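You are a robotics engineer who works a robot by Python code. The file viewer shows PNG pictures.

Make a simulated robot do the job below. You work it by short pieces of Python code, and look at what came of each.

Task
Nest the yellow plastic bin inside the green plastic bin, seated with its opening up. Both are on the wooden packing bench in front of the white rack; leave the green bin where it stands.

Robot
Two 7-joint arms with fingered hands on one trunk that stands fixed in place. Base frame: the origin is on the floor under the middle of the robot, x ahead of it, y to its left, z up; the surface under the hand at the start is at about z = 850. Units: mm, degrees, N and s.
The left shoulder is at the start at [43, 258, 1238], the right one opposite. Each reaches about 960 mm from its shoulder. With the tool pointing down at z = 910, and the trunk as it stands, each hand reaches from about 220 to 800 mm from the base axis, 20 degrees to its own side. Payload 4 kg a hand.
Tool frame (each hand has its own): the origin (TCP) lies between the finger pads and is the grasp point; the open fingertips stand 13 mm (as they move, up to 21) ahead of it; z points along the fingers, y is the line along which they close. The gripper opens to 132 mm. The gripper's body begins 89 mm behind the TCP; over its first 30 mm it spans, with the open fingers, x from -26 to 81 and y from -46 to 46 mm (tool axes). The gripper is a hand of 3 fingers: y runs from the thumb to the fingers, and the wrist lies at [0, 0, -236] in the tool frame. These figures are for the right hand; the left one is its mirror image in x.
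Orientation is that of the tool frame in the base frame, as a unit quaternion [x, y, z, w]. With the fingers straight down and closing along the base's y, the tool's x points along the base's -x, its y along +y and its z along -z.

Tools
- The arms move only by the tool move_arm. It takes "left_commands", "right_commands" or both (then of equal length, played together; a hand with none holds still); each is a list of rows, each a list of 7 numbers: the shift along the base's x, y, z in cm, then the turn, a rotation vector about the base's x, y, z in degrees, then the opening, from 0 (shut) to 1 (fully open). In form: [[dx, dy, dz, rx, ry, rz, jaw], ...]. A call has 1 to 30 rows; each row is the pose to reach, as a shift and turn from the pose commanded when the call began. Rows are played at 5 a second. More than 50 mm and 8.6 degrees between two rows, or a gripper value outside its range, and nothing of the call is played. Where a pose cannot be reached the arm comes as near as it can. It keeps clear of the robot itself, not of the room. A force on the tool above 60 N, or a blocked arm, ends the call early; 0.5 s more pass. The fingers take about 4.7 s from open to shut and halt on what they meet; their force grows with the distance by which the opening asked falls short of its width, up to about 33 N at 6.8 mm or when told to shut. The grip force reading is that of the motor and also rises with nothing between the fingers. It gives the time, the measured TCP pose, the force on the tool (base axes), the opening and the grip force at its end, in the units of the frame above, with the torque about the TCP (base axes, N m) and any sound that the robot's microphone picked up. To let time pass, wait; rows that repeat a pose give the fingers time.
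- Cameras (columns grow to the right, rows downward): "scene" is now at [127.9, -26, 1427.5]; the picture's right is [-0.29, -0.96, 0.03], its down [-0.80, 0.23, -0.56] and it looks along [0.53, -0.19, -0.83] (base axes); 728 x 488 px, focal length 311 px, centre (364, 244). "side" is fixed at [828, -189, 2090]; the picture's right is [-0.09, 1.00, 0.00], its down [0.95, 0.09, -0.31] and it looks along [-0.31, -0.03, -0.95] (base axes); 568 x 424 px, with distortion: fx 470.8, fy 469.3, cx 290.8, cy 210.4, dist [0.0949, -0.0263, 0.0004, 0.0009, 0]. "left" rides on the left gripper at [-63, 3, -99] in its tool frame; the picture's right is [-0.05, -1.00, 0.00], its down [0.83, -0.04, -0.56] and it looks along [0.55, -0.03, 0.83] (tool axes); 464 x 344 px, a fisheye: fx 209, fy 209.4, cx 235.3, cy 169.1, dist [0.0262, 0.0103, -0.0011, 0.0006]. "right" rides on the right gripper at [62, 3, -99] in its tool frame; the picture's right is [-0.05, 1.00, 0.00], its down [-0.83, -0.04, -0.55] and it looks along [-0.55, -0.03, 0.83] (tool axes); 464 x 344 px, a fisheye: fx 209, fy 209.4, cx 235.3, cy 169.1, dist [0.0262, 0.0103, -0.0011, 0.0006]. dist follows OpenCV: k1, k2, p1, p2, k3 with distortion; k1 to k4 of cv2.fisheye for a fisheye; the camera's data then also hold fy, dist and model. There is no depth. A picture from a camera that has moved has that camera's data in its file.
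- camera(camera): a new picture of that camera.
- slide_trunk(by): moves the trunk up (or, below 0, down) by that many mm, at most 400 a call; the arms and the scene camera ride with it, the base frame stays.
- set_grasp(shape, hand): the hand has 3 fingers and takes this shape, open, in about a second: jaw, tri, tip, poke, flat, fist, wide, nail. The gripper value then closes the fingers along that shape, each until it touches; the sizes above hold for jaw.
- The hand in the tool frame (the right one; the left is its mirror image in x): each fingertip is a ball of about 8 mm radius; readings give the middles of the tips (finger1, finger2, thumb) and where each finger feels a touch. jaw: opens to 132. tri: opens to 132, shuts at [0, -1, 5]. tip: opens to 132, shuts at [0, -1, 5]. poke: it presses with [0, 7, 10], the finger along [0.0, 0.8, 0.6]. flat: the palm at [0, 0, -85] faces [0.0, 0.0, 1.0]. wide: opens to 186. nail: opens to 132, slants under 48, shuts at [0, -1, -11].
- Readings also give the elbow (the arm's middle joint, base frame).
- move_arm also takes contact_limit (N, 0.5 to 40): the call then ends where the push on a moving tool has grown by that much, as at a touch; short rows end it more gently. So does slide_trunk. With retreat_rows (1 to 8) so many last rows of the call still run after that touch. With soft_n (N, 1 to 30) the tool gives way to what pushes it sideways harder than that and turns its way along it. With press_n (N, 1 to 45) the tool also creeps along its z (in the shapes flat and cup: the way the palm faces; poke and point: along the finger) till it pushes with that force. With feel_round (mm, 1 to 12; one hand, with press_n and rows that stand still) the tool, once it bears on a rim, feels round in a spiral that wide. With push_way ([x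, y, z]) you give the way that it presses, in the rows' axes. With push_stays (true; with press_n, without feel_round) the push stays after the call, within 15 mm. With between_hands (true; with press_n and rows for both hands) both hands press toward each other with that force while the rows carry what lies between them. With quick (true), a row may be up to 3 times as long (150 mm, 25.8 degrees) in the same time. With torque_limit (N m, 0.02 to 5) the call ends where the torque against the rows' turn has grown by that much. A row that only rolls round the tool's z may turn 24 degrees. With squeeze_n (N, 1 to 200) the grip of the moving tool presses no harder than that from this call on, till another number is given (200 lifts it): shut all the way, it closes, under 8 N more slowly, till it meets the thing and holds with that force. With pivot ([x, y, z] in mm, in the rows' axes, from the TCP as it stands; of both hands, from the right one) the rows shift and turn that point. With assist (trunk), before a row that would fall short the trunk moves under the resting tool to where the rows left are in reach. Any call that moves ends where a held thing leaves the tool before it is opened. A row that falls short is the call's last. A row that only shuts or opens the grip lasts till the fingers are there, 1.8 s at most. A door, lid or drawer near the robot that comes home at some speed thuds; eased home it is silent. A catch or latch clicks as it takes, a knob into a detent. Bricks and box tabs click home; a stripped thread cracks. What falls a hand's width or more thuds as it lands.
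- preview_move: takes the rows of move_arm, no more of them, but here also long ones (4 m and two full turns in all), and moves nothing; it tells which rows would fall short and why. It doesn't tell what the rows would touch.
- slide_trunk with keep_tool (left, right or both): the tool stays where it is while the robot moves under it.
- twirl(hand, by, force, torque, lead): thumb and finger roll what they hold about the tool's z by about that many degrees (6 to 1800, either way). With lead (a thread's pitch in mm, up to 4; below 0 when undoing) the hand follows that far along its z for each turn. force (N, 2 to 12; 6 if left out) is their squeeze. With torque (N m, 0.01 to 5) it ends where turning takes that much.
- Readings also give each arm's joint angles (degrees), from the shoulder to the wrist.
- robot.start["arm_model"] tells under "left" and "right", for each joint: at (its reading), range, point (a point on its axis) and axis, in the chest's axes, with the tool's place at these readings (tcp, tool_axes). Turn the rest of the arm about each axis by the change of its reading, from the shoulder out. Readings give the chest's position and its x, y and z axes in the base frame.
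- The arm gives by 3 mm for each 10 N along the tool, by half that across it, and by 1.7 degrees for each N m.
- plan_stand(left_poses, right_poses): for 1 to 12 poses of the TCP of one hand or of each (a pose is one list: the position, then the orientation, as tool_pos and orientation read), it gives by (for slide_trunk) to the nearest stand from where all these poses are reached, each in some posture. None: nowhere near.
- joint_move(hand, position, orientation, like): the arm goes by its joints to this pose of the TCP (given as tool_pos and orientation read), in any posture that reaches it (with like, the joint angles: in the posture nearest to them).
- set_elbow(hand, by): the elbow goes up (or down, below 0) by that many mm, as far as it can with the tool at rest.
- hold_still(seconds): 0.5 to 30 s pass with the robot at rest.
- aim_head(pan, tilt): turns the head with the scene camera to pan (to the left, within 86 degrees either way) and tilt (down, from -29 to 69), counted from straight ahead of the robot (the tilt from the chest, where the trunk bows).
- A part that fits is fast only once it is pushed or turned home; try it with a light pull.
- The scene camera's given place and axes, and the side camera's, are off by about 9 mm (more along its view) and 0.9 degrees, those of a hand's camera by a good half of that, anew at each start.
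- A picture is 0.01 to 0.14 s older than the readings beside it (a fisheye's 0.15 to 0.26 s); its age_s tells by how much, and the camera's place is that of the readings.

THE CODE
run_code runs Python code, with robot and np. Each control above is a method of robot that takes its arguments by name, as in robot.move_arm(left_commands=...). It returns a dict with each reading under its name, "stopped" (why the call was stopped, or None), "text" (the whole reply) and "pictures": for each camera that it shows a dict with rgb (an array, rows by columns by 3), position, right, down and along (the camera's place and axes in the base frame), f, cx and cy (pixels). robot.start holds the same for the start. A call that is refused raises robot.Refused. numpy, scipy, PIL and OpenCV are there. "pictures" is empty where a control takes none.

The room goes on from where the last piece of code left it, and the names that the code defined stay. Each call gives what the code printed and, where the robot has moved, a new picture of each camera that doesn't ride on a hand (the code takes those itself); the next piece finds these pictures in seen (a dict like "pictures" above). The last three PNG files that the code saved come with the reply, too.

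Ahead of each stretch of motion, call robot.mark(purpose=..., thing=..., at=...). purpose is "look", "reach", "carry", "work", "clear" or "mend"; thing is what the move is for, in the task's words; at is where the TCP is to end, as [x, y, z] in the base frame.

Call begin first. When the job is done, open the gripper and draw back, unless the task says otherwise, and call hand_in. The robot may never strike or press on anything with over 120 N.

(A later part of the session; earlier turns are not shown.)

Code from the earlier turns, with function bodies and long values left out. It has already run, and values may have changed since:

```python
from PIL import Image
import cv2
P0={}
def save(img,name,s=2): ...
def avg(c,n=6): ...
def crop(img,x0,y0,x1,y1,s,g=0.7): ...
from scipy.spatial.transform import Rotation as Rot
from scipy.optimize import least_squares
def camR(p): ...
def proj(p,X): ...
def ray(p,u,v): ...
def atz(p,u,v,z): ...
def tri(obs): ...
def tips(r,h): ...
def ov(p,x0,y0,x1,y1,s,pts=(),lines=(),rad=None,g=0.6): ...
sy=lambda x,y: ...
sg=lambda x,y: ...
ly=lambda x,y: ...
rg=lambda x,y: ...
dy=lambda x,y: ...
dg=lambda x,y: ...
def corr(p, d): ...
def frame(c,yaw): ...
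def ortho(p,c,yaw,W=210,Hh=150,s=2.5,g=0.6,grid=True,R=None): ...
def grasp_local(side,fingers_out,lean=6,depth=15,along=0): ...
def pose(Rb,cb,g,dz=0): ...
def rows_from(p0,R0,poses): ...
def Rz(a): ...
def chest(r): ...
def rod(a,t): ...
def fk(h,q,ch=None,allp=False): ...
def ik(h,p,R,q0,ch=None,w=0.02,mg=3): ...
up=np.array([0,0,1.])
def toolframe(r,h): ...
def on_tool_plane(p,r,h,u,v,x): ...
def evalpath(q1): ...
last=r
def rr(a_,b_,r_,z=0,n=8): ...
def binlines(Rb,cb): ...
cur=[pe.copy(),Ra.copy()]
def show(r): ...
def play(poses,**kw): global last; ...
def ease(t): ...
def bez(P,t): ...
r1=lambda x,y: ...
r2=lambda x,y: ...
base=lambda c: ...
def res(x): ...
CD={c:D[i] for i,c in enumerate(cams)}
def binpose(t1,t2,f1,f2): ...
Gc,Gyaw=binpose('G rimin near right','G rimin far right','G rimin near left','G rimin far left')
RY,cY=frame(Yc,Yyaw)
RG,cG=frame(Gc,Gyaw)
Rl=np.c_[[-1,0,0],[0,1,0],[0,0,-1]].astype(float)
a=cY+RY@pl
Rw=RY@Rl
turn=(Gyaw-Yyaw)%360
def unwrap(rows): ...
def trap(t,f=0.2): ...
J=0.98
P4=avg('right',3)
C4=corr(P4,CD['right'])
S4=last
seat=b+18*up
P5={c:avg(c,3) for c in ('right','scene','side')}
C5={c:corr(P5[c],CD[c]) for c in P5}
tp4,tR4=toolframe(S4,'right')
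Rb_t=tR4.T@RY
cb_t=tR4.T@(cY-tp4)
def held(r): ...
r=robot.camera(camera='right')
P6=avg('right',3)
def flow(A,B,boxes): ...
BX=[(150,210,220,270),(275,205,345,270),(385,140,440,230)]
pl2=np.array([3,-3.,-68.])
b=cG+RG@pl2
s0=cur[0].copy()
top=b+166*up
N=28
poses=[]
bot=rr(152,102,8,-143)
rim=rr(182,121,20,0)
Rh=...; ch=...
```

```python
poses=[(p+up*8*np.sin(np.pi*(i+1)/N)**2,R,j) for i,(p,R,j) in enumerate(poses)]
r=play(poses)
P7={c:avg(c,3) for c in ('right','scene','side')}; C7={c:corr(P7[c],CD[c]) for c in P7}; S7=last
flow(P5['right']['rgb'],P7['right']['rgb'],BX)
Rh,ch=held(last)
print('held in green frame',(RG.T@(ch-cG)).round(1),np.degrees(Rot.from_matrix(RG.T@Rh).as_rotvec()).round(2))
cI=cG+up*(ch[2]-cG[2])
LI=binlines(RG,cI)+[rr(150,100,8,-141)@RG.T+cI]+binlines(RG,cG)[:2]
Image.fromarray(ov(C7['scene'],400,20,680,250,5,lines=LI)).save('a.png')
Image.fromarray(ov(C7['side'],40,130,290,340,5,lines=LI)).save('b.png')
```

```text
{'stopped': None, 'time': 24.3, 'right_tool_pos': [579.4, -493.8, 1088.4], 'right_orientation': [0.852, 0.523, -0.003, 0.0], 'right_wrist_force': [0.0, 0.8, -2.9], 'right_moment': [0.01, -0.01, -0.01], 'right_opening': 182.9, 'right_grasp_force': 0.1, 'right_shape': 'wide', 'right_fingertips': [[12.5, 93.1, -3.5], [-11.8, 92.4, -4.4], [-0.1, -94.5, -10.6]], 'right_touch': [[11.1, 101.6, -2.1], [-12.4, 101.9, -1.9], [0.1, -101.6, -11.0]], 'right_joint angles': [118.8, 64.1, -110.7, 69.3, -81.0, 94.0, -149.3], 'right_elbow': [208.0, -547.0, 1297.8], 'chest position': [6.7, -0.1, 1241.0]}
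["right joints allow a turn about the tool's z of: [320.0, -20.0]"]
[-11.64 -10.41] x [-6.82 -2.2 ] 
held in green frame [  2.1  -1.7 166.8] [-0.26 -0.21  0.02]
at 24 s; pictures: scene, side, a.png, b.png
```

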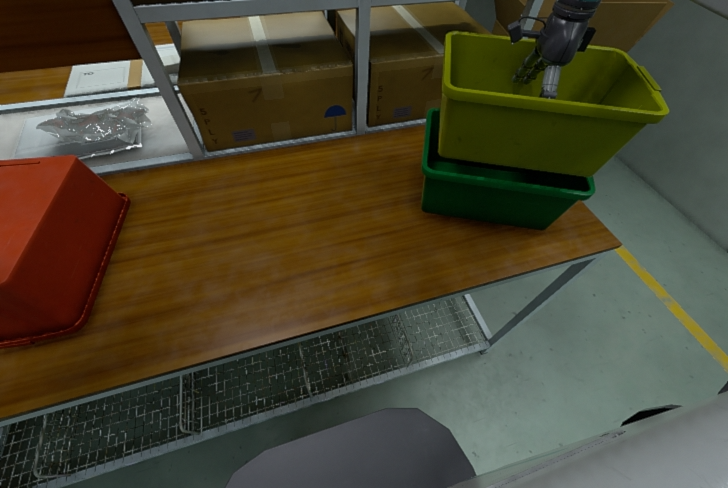

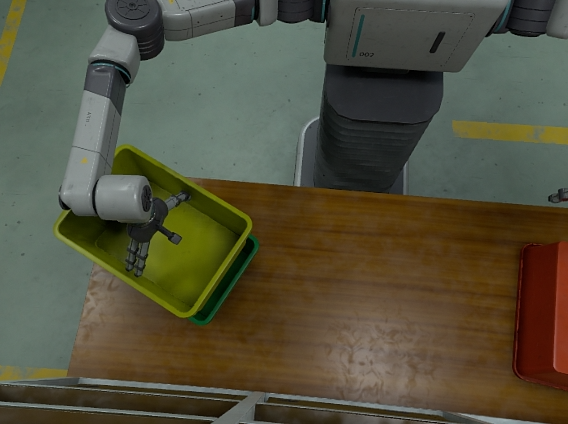

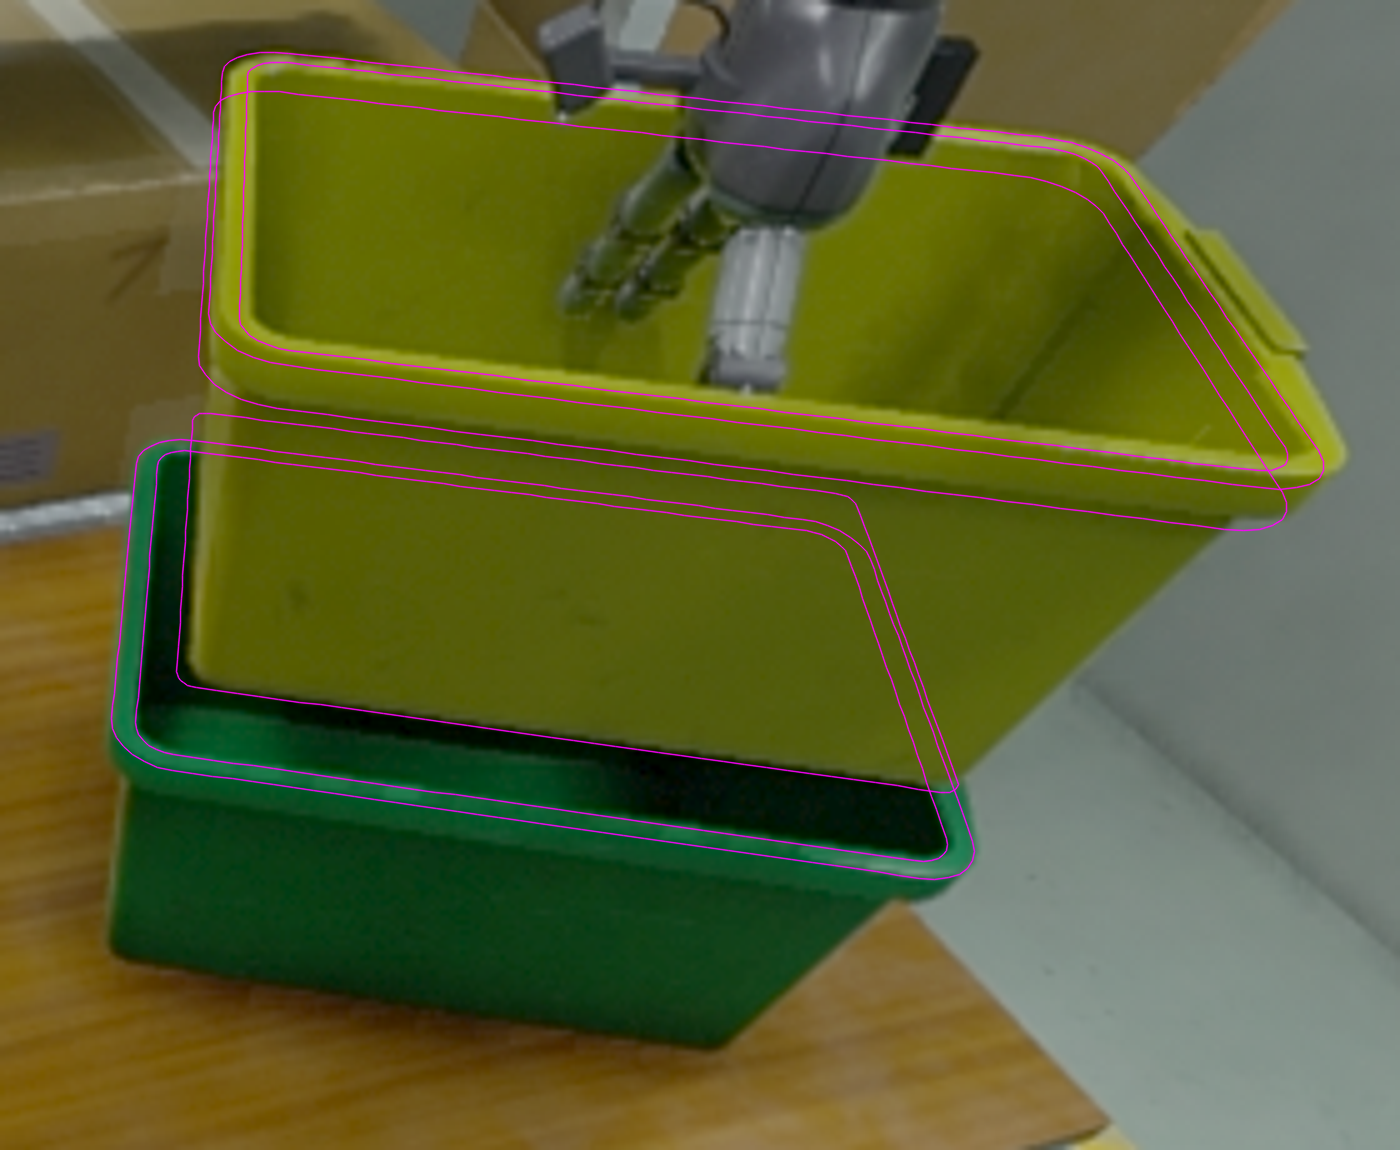

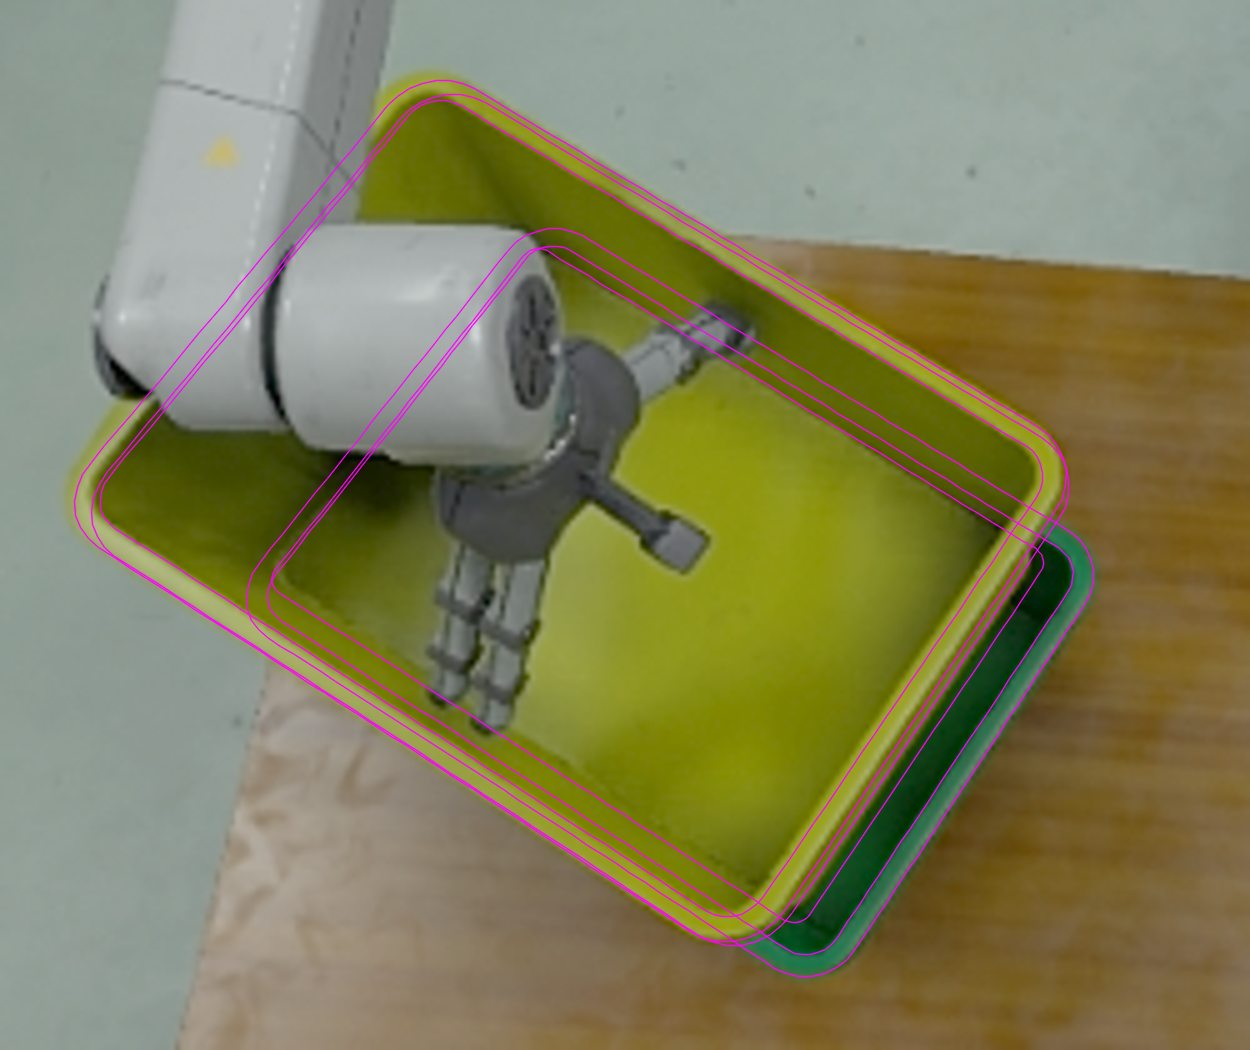

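```python
sc=lambda x,y:(C7['scene'],(400+x/5,20+y/5)); sd=lambda x,y:(C7['side'],(40+x/5,130+y/5))
OB=[([-157,106.5,0],[sc(262,73),sd(727,914)]),([-157,-106.5,0],[sc(255,328),sd(1035,468)]),([157,-106.5,0],[sc(1305,450),sd(432,96)]),([157,106.5,0],[sc(1090,155),sd(92,503)]),([180,-42,4.5],[sc(1308,350)]),([180,42,4.5],[sc(1216,232)])]
def fitbin(OB,z0):
    def f(x):
        R=RG@Rot.from_rotvec(np.radians(x[3:])).as_matrix(); c=cG+RG@x[:3]
        return np.concatenate([proj(p,c+R@np.array(X))[0]-uv for X,o in OB for p,uv in o])
    s=least_squares(f,[0,0,z0,0,0,0],loss='soft_l1'); print(s.x.round(2),s.fun.round(1)); return s.x
xf=fitbin(OB,166)
Image.fromarray(ov(C7['right'],0,0,464,344,3,tips(last,'right'),binlines(Rh,ch)+[rr(146,96,6,-139)@Rh.T+ch],rad=8)).save('a.png')
```

```text
[  2.16   1.06 167.24  -1.51  -0.37  -0.43] [ 0.2 -0.3  0.3  1.   0.4  0.1  0.5  0.2 -0.7  1.  -1.2 -0.6 -0.7  1.   0.2 -0.4  0.5 -1.   0.4 -0.5]
at 24 s; pictures: a.png
```

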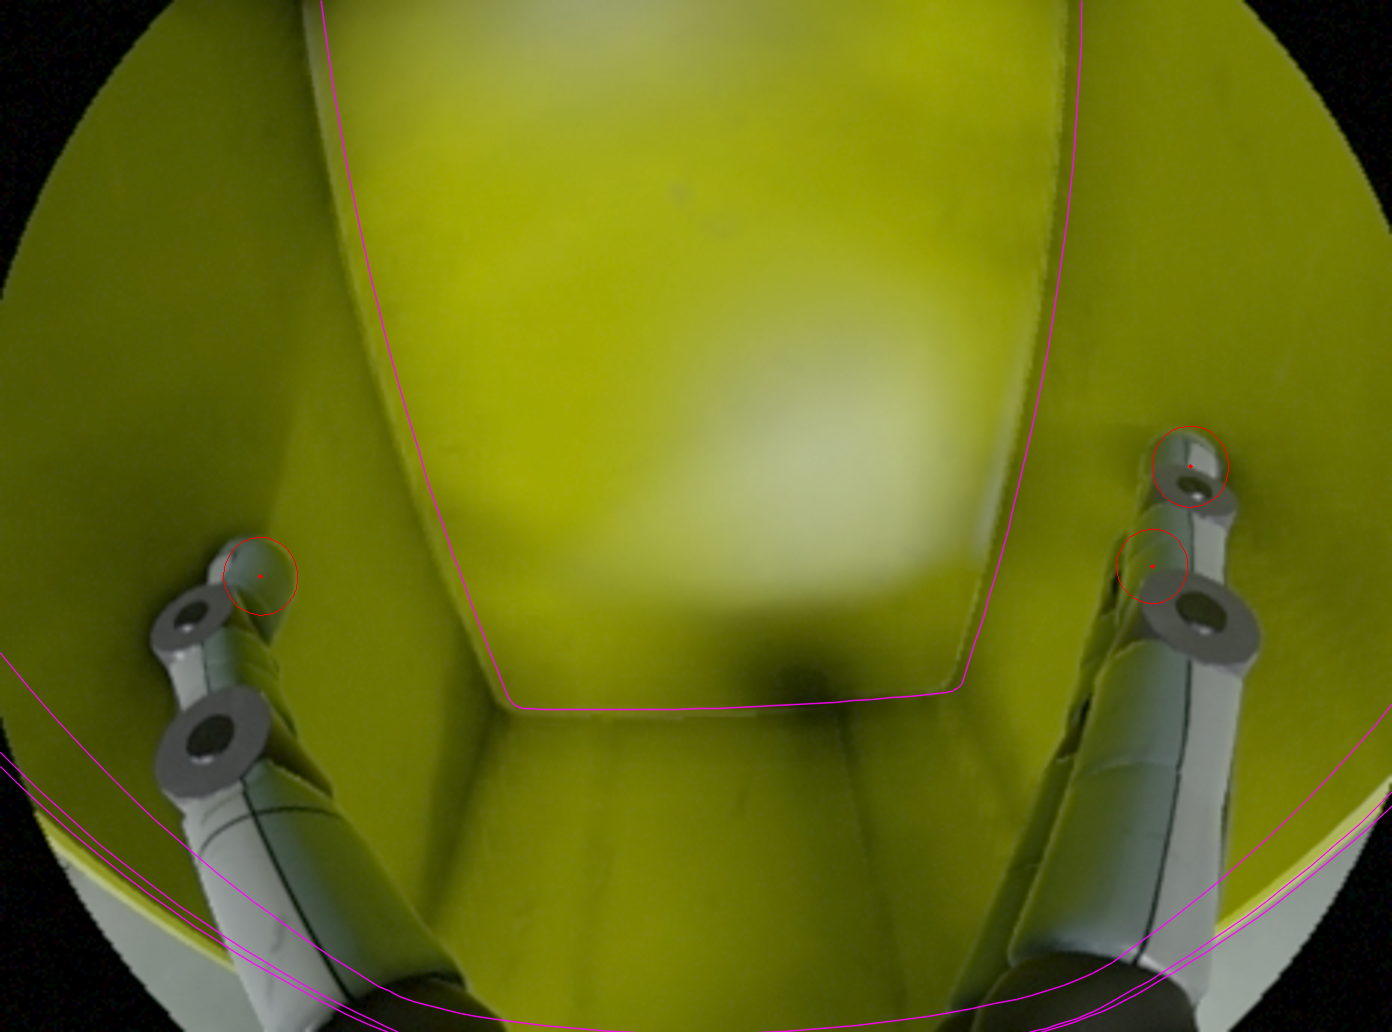

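```python
Rn=RG@Rot.from_rotvec(np.radians(xf[3:])).as_matrix(); cn=cG+RG@xf[:3]
dR=RG@Rn.T; s0,Rs=cur[0].copy(),cur[1].copy()
def tcp_for(h): return cG+h*up+dR@(s0-cn)
Rf=dR@Rs; rv=Rot.from_matrix(dR).as_rotvec()
robot.mark(purpose='carry',thing='yellow plastic bin',at=[float(v) for v in tcp_for(18).round()])
N=10; poses=[]
for i in range(1,N+1):
    k=ease(min(1,i/5)); h=xf[2]+(48-xf[2])*trap(i/N,0.3)
    p=tcp_for(h)+(1-k)*(s0-tcp_for(xf[2]))
    poses.append((p,Rot.from_rotvec(rv*k).as_matrix()@Rs,J))
r=play(poses)
if not r['stopped'] and r['right_wrist_force'][2]<0.5:
    r=play([(tcp_for(h),Rf,J) for h in (44,40,36,32,29,26,23,20,17,14,12,10,8)],contact_limit=5)
print('rim height over green by the TCP',r['right_tool_pos'][2]-S7['right_tool_pos'][2]+xf[2])
P8={c:avg(c,3) for c in ('right','scene','side')}; C8={c:corr(P8[c],CD[c]) for c in P8}; S8=last
Image.fromarray(np.vstack([ov(C8['scene'],405,85,625,240,6),ov(C8['scene'],405,85,625,240,6,lines=binlines(RG,cG)[1:])])).save('a.png')
Image.fromarray(ov(C8['side'],70,155,280,340,5)).save('b.png')
```

```text
{'stopped': None, 'time': 26.8, 'right_tool_pos': [582.7, -491.9, 969.9], 'right_orientation': [0.851, 0.525, 0.009, 0.01], 'right_wrist_force': [-0.8, 0.3, -3.1], 'right_moment': [0.04, 0.02, -0.05], 'right_opening': 182.9, 'right_grasp_force': 0.0, 'right_shape': 'wide', 'right_fingertips': [[12.5, 93.1, -3.5], [-11.8, 92.4, -4.4], [-0.1, -94.5, -10.6]], 'right_touch': [[10.9, 102.2, -1.4], [-12.2, 101.9, -2.0], [-0.1, -102.3, -7.1]], 'right_joint angles': [109.5, 65.5, -114.4, 72.3, -81.4, 79.0, -148.4], 'right_elbow': [208.7, -553.6, 1265.0], 'chest position': [6.7, -0.1, 1240.5]}
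["right joints allow a turn about the tool's z of: [320.0, -20.0]"]
{'stopped': "stopped in row 8 (right hand): the force on the tool changed by as much as was asked; the commanded pose now lies on the row's line, as far along as the tool got", 'time': 28.9, 'right_tool_pos': [582.9, -492.4, 947.7], 'right_orientation': [0.851, 0.525, 0.006, 0.003], 'right_wrist_force': [0.5, 1.2, -0.9], 'right_moment': [0.09, 0.33, -0.02], 'right_opening': 182.9, 'right_grasp_force': 0.1, 'right_shape': 'wide', 'right_fingertips': [[12.5, 93.1, -3.5], [-11.8, 92.4, -4.4], [-0.1, -94.5, -10.6]], 'right_touch': [[10.9, 101.7, -1.4], [-11.1, 102.4, -2.1], [-0.5, -102.2, -10.1]], 'right_joint angles': [106.8, 64.8, -114.2, 71.0, -80.8, 77.4, -149.1], 'right_elbow': [210.3, -551.9, 1255.3], 'chest position': [6.7, 0.0, 1240.5]}
["right joints allow a turn about the tool's z of: [320.0, -20.0]", "stopped in row 8 (right hand): the force on the tool changed by as much as was asked; the commanded pose now lies on the row's line, as far along as the tool got"]
rim height over green by the TCP 26.54200369279573
at 29 s; pictures: scene, side, a.png, b.png
```

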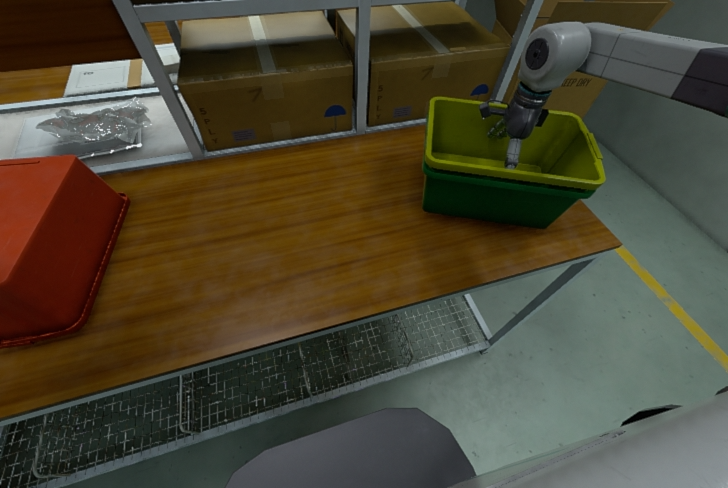

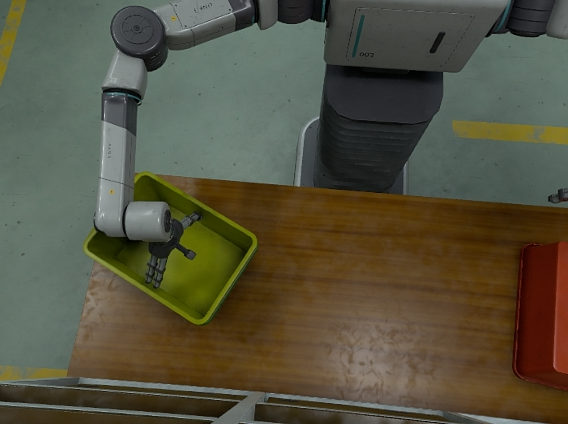

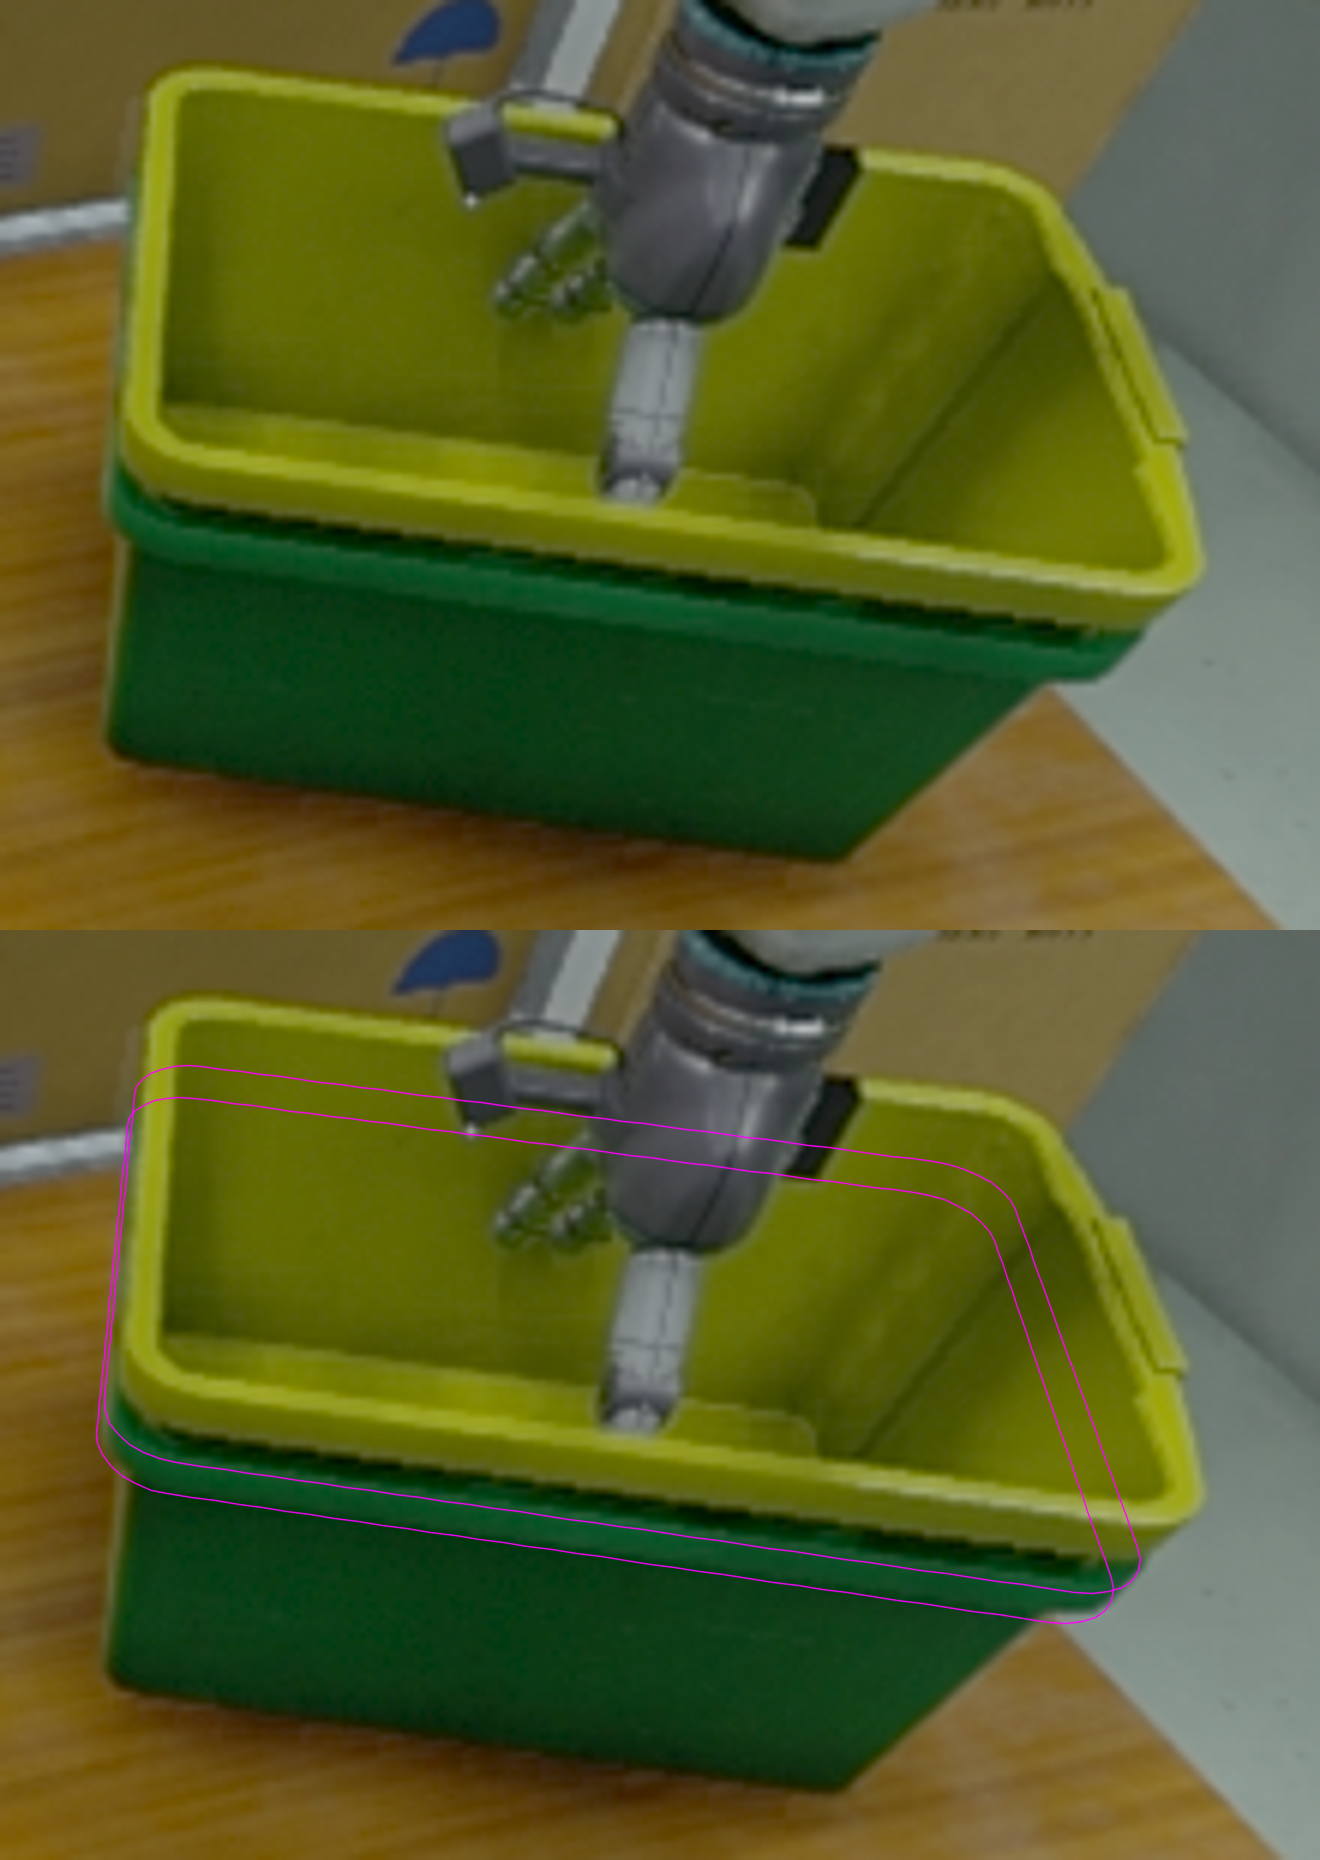

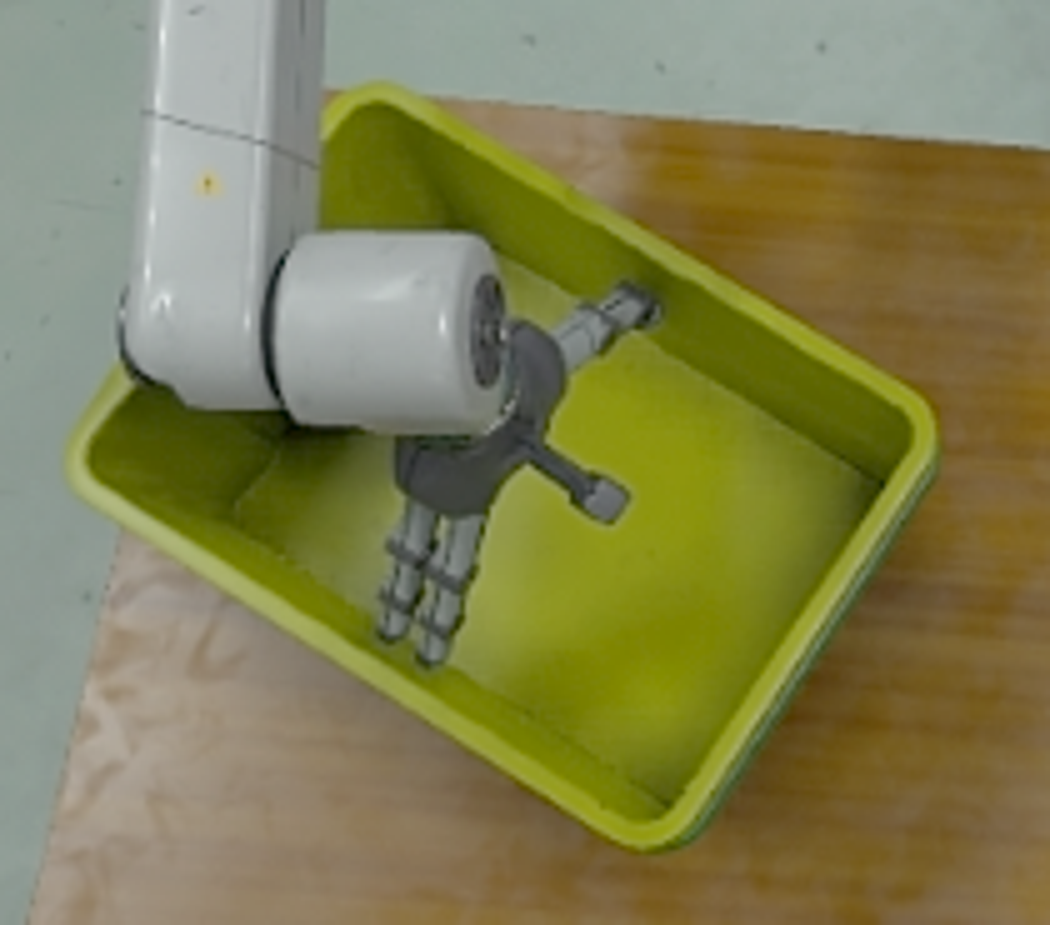

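```python
robot.mark(purpose='work',thing='yellow plastic bin',at=[583.,-492.,943.])
r=robot.move_arm(right_commands=[[0,0,0,0,0,0,J]]*6,press_n=8); last=r; show(r); cur[:]=toolframe(r,'right')
print('rim height over green by the TCP',r['right_tool_pos'][2]-S7['right_tool_pos'][2]+xf[2])
P9={c:avg(c,3) for c in ('scene','side')}; C9={c:corr(P9[c],CD[c]) for c in P9}
Image.fromarray(np.vstack([ov(C8['scene'],405,85,625,240,6),ov(C9['scene'],405,85,625,240,6)])).save('a.png')
```

```text
{'stopped': None, 'time': 30.6, 'right_tool_pos': [582.7, -492.2, 947.6], 'right_orientation': [0.85, 0.526, 0.007, 0.002], 'right_wrist_force': [1.1, -1.3, 7.4], 'right_mean force': [1.24, -1.58, 7.3], 'right_moment': [0.05, 0.31, 0.01], 'right_opening': 182.9, 'right_grasp_force': 0.0, 'right_shape': 'wide', 'right_fingertips': [[12.5, 93.1, -3.5], [-11.8, 92.4, -4.4], [-0.1, -94.5, -10.6]], 'right_touch': [[11.3, 101.7, -1.9], [-12.1, 101.4, -1.9], [0.9, -101.8, -7.5]], 'right_joint angles': [106.6, 64.7, -114.1, 70.8, -80.7, 77.4, -149.3], 'right_elbow': [210.3, -551.9, 1255.3], 'chest position': [6.6, 0.4, 1240.0]}
["right joints allow a turn about the tool's z of: [320.0, -20.0]"]
rim height over green by the TCP 26.44200369279571
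at 31 s; pictures: scene, side, a.png
```

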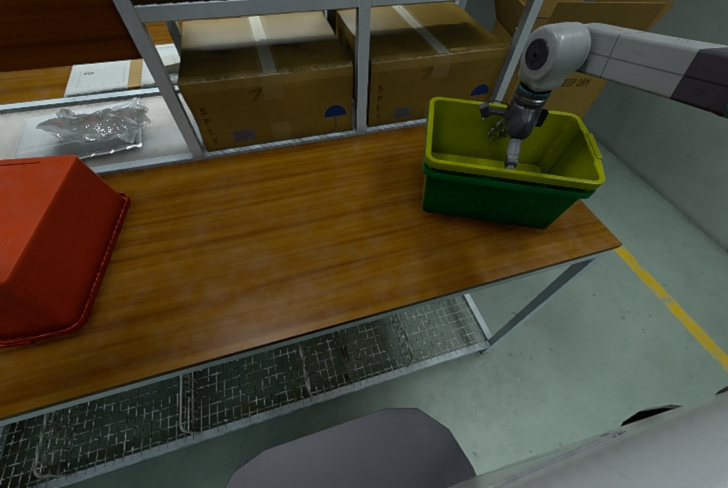

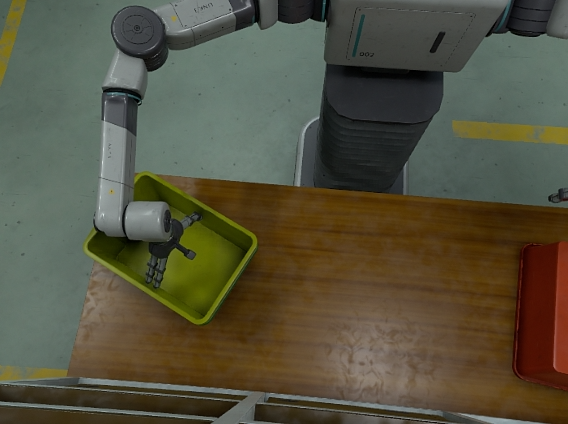

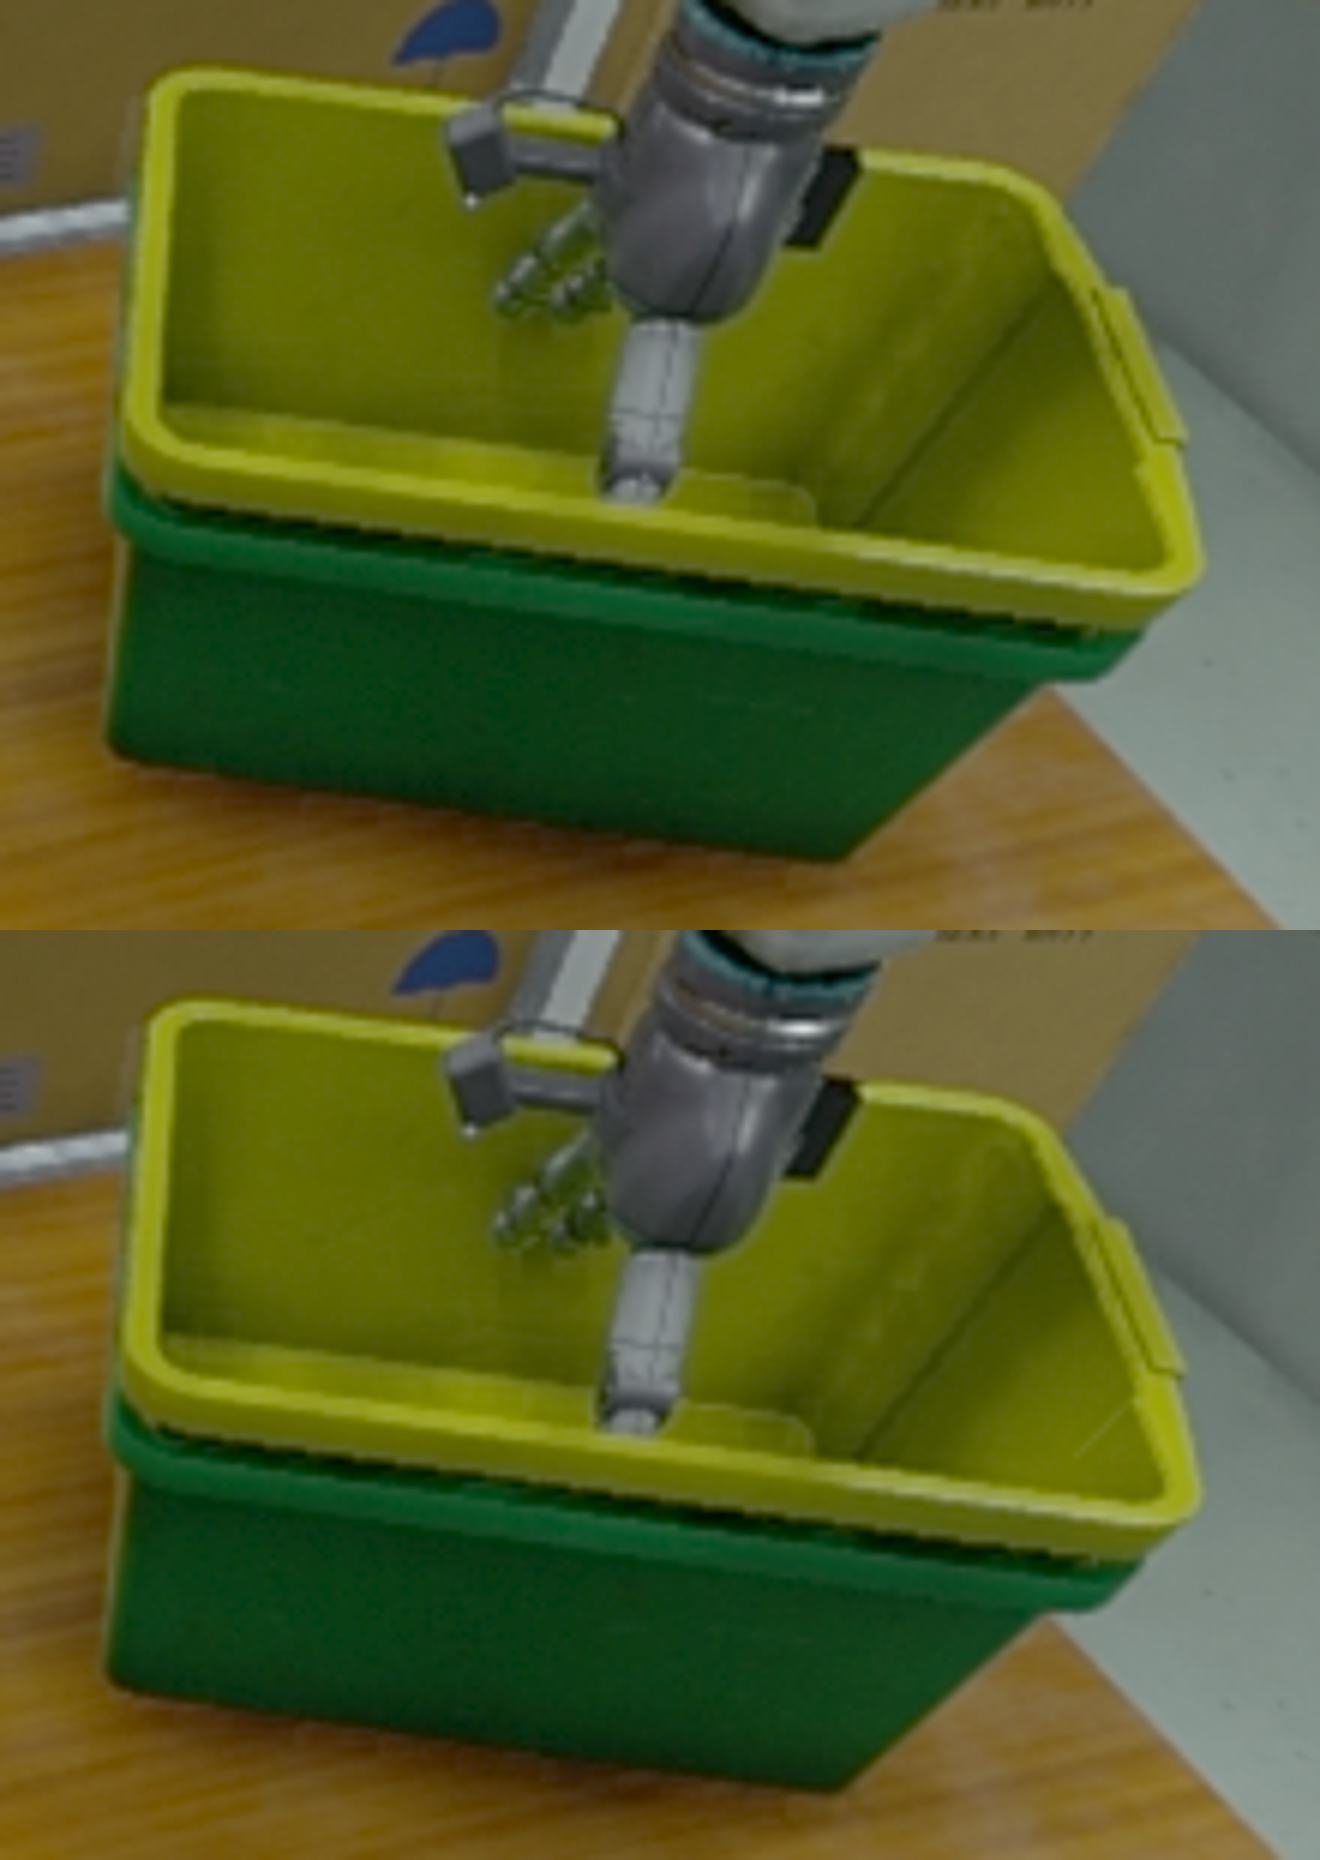

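```python
sc=lambda x,y:(C9['scene'],(405+x/6,85+(y-930)/6)); sd=lambda x,y:(C8['side'],(70+x/5,155+y/5))
OB=[([-157,106.5,0],[sc(186,1027),sd(640,823)]),([-157,-106.5,0],[sc(165,1358),sd(913,432)]),([157,-106.5,0],[sc(1168,1494),sd(378,103)]),([157,106.5,0],[sc(1015,1120),sd(90,462)]),([180,-42,4.5],[sc(1187,1370)]),([180,42,4.5],[sc(1126,1222)])]
fitbin(OB,26)
Cs0={c:corr(P0[c],CD[c]) for c in ('scene','side')}
Image.fromarray(np.vstack([np.hstack([ortho(Cs0[c],cG,Gyaw,s=2),ortho(C9[c],cG+26*up,Gyaw,s=2)]) for c in ('side','scene')])).save('a.png')
```

```text
[ 1.71  2.25 26.41 -1.29 -0.43 -0.33] [ 0.5 -0.4  1.2  1.3 -0.2  0.2  0.2 -0.  -0.8  0.5 -0.8 -1.1 -0.4  1.  -0.6 -0.   0.8 -0.4  0.1 -0.1]
at 31 s; pictures: a.png
```

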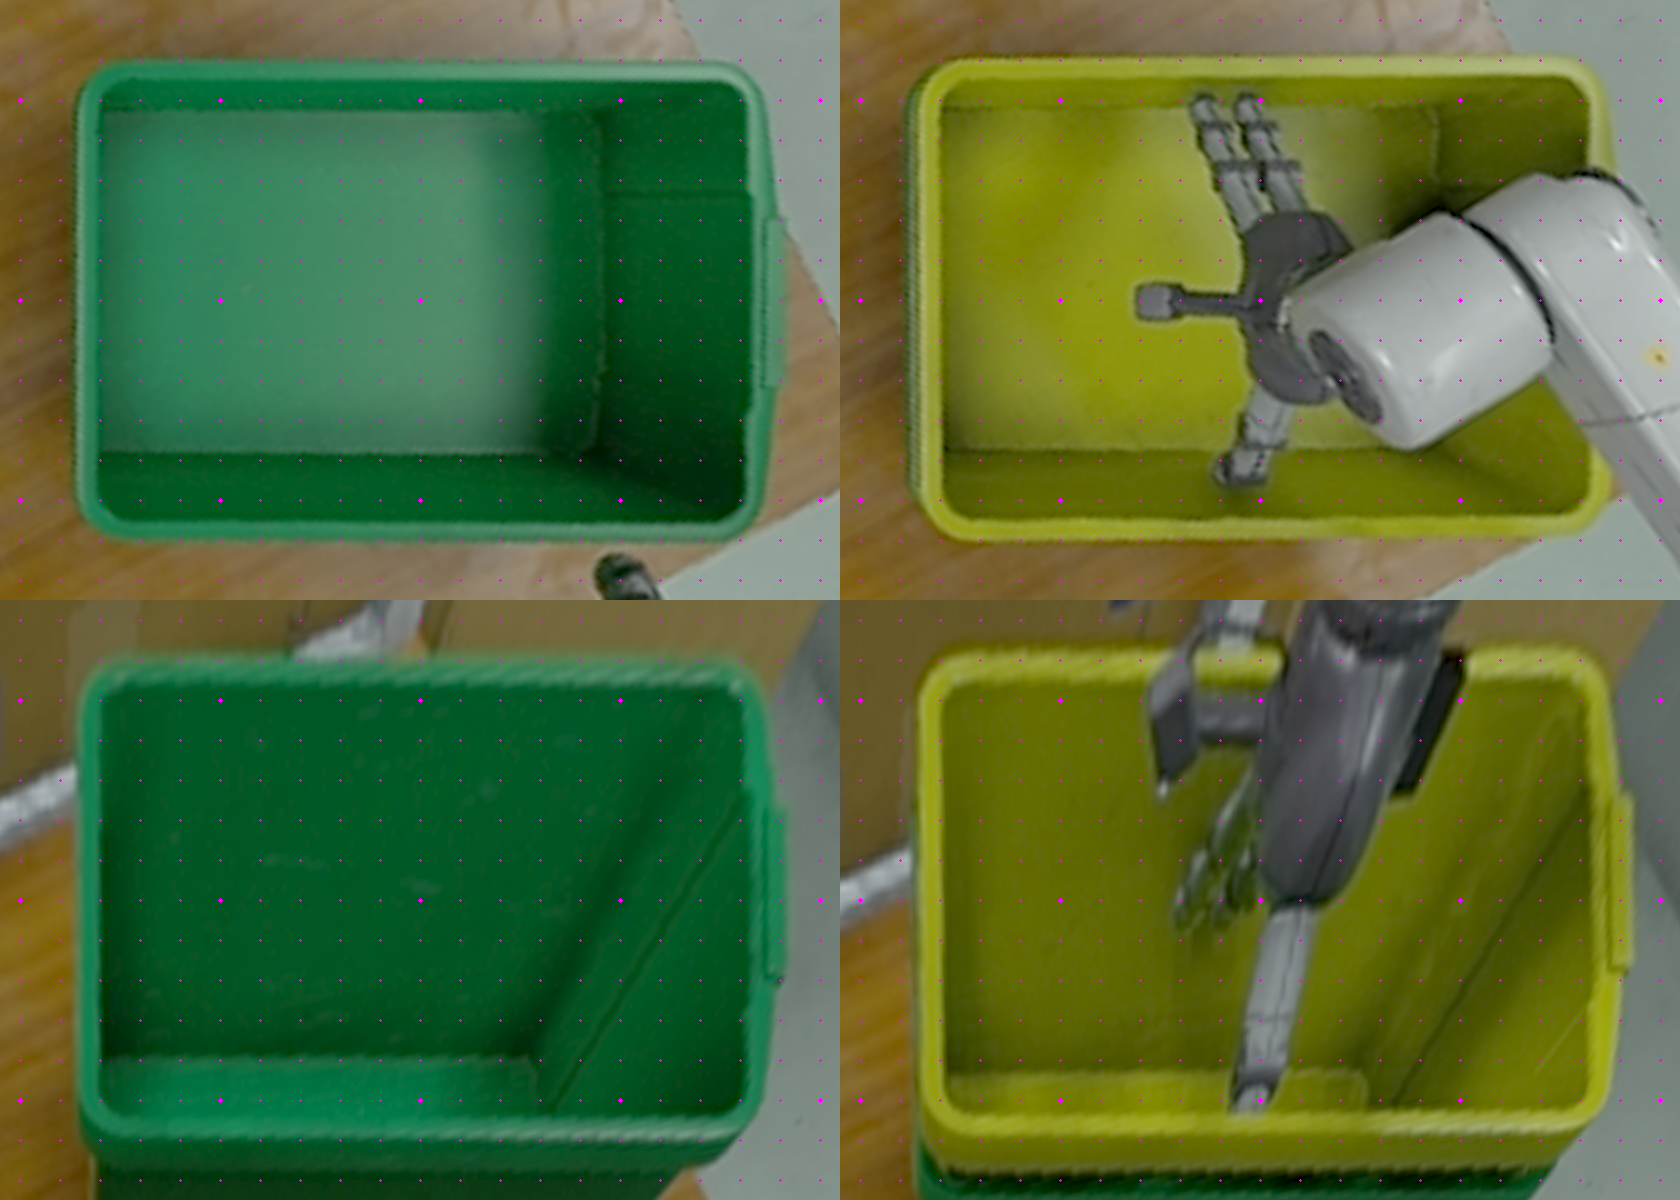

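```python
end=cur[0]+[-40,20,200]
robot.mark(purpose='clear',thing='yellow plastic bin',at=[float(v) for v in end.round()])
r=robot.move_arm(right_commands=[[0,0,0.2,0,0,0,0.80]]); last=r; show(r)
ft=np.array(r['right_fingertips'])
free=not r.get('right_touch') or all(t is None or len(t)==0 for t in r['right_touch'])
if free and ft[0,1]-ft[2,1]<178:
    N=11; rows=[]
    for i in range(1,N+1):
        d=bez([[0,0,0],[0,0,90],[0,0,160],[-40,20,198]],trap(i/N,0.3))
        rows.append([float(v) for v in d/10]+[0,0,0,0.8+0.2*max(0,(i-5)/6)])
    r=robot.move_arm(right_commands=rows); last=r; show(r)
PA={c:avg(c,3) for c in ('right','scene','side')}; CA={c:corr(PA[c],CD[c]) for c in PA}
Image.fromarray(np.vstack([ov(Cs0['scene'],405,85,625,240,6,lines=[rr(150,100,8,-141)@RG.T+cG]),ov(CA['scene'],405,85,625,240,6,lines=[rr(150,100,8,-141)@RG.T+cG])])).save('a.png')
Image.fromarray(np.vstack([np.hstack([ortho(Cs0[c],cG,Gyaw,s=2),ortho(CA[c],cG+27*up,Gyaw,s=2)]) for c in ('side','scene')])).save('b.png')
```

```text
{'stopped': None, 'time': 32.1, 'right_tool_pos': [583.0, -490.3, 947.2], 'right_orientation': [0.85, 0.526, 0.008, 0.01], 'right_wrist_force': [0.2, -0.3, 0.5], 'right_moment': [0.02, -0.02, 0.02], 'right_opening': 132.0, 'right_grasp_force': 0.0, 'right_shape': 'wide', 'right_fingertips': [[12.5, 74.3, 4.2], [-12.5, 74.2, 3.6], [-0.2, -73.5, 3.8]], 'right_joint angles': [106.7, 65.0, -114.1, 71.9, -81.7, 76.7, -148.3], 'right_elbow': [209.0, -554.4, 1257.3], 'chest position': [7.0, -0.6, 1240.8]}
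["right joints allow a turn about the tool's z of: [320.0, -20.0]"]
{'stopped': None, 'time': 35.0, 'right_tool_pos': [542.0, -470.9, 1144.1], 'right_orientation': [0.851, 0.526, 0.009, 0.012], 'right_wrist_force': [0.1, 1.2, 0.0], 'right_moment': [0.05, -0.01, 0.02], 'right_opening': 185.5, 'right_grasp_force': 0.0, 'right_shape': 'wide', 'right_fingertips': [[11.1, 101.8, -13.0], [-11.8, 101.9, -13.0], [0.0, -101.4, -15.2]], 'right_joint angles': [123.5, 68.8, -105.9, 79.3, -83.0, 100.5, -143.7], 'right_elbow': [180.5, -565.4, 1302.5], 'chest position': [5.4, 0.2, 1243.0]}
["right joints allow a turn about the tool's z of: [310.0, -20.0]"]
at 35 s; pictures: scene, side, a.png, b.png
```

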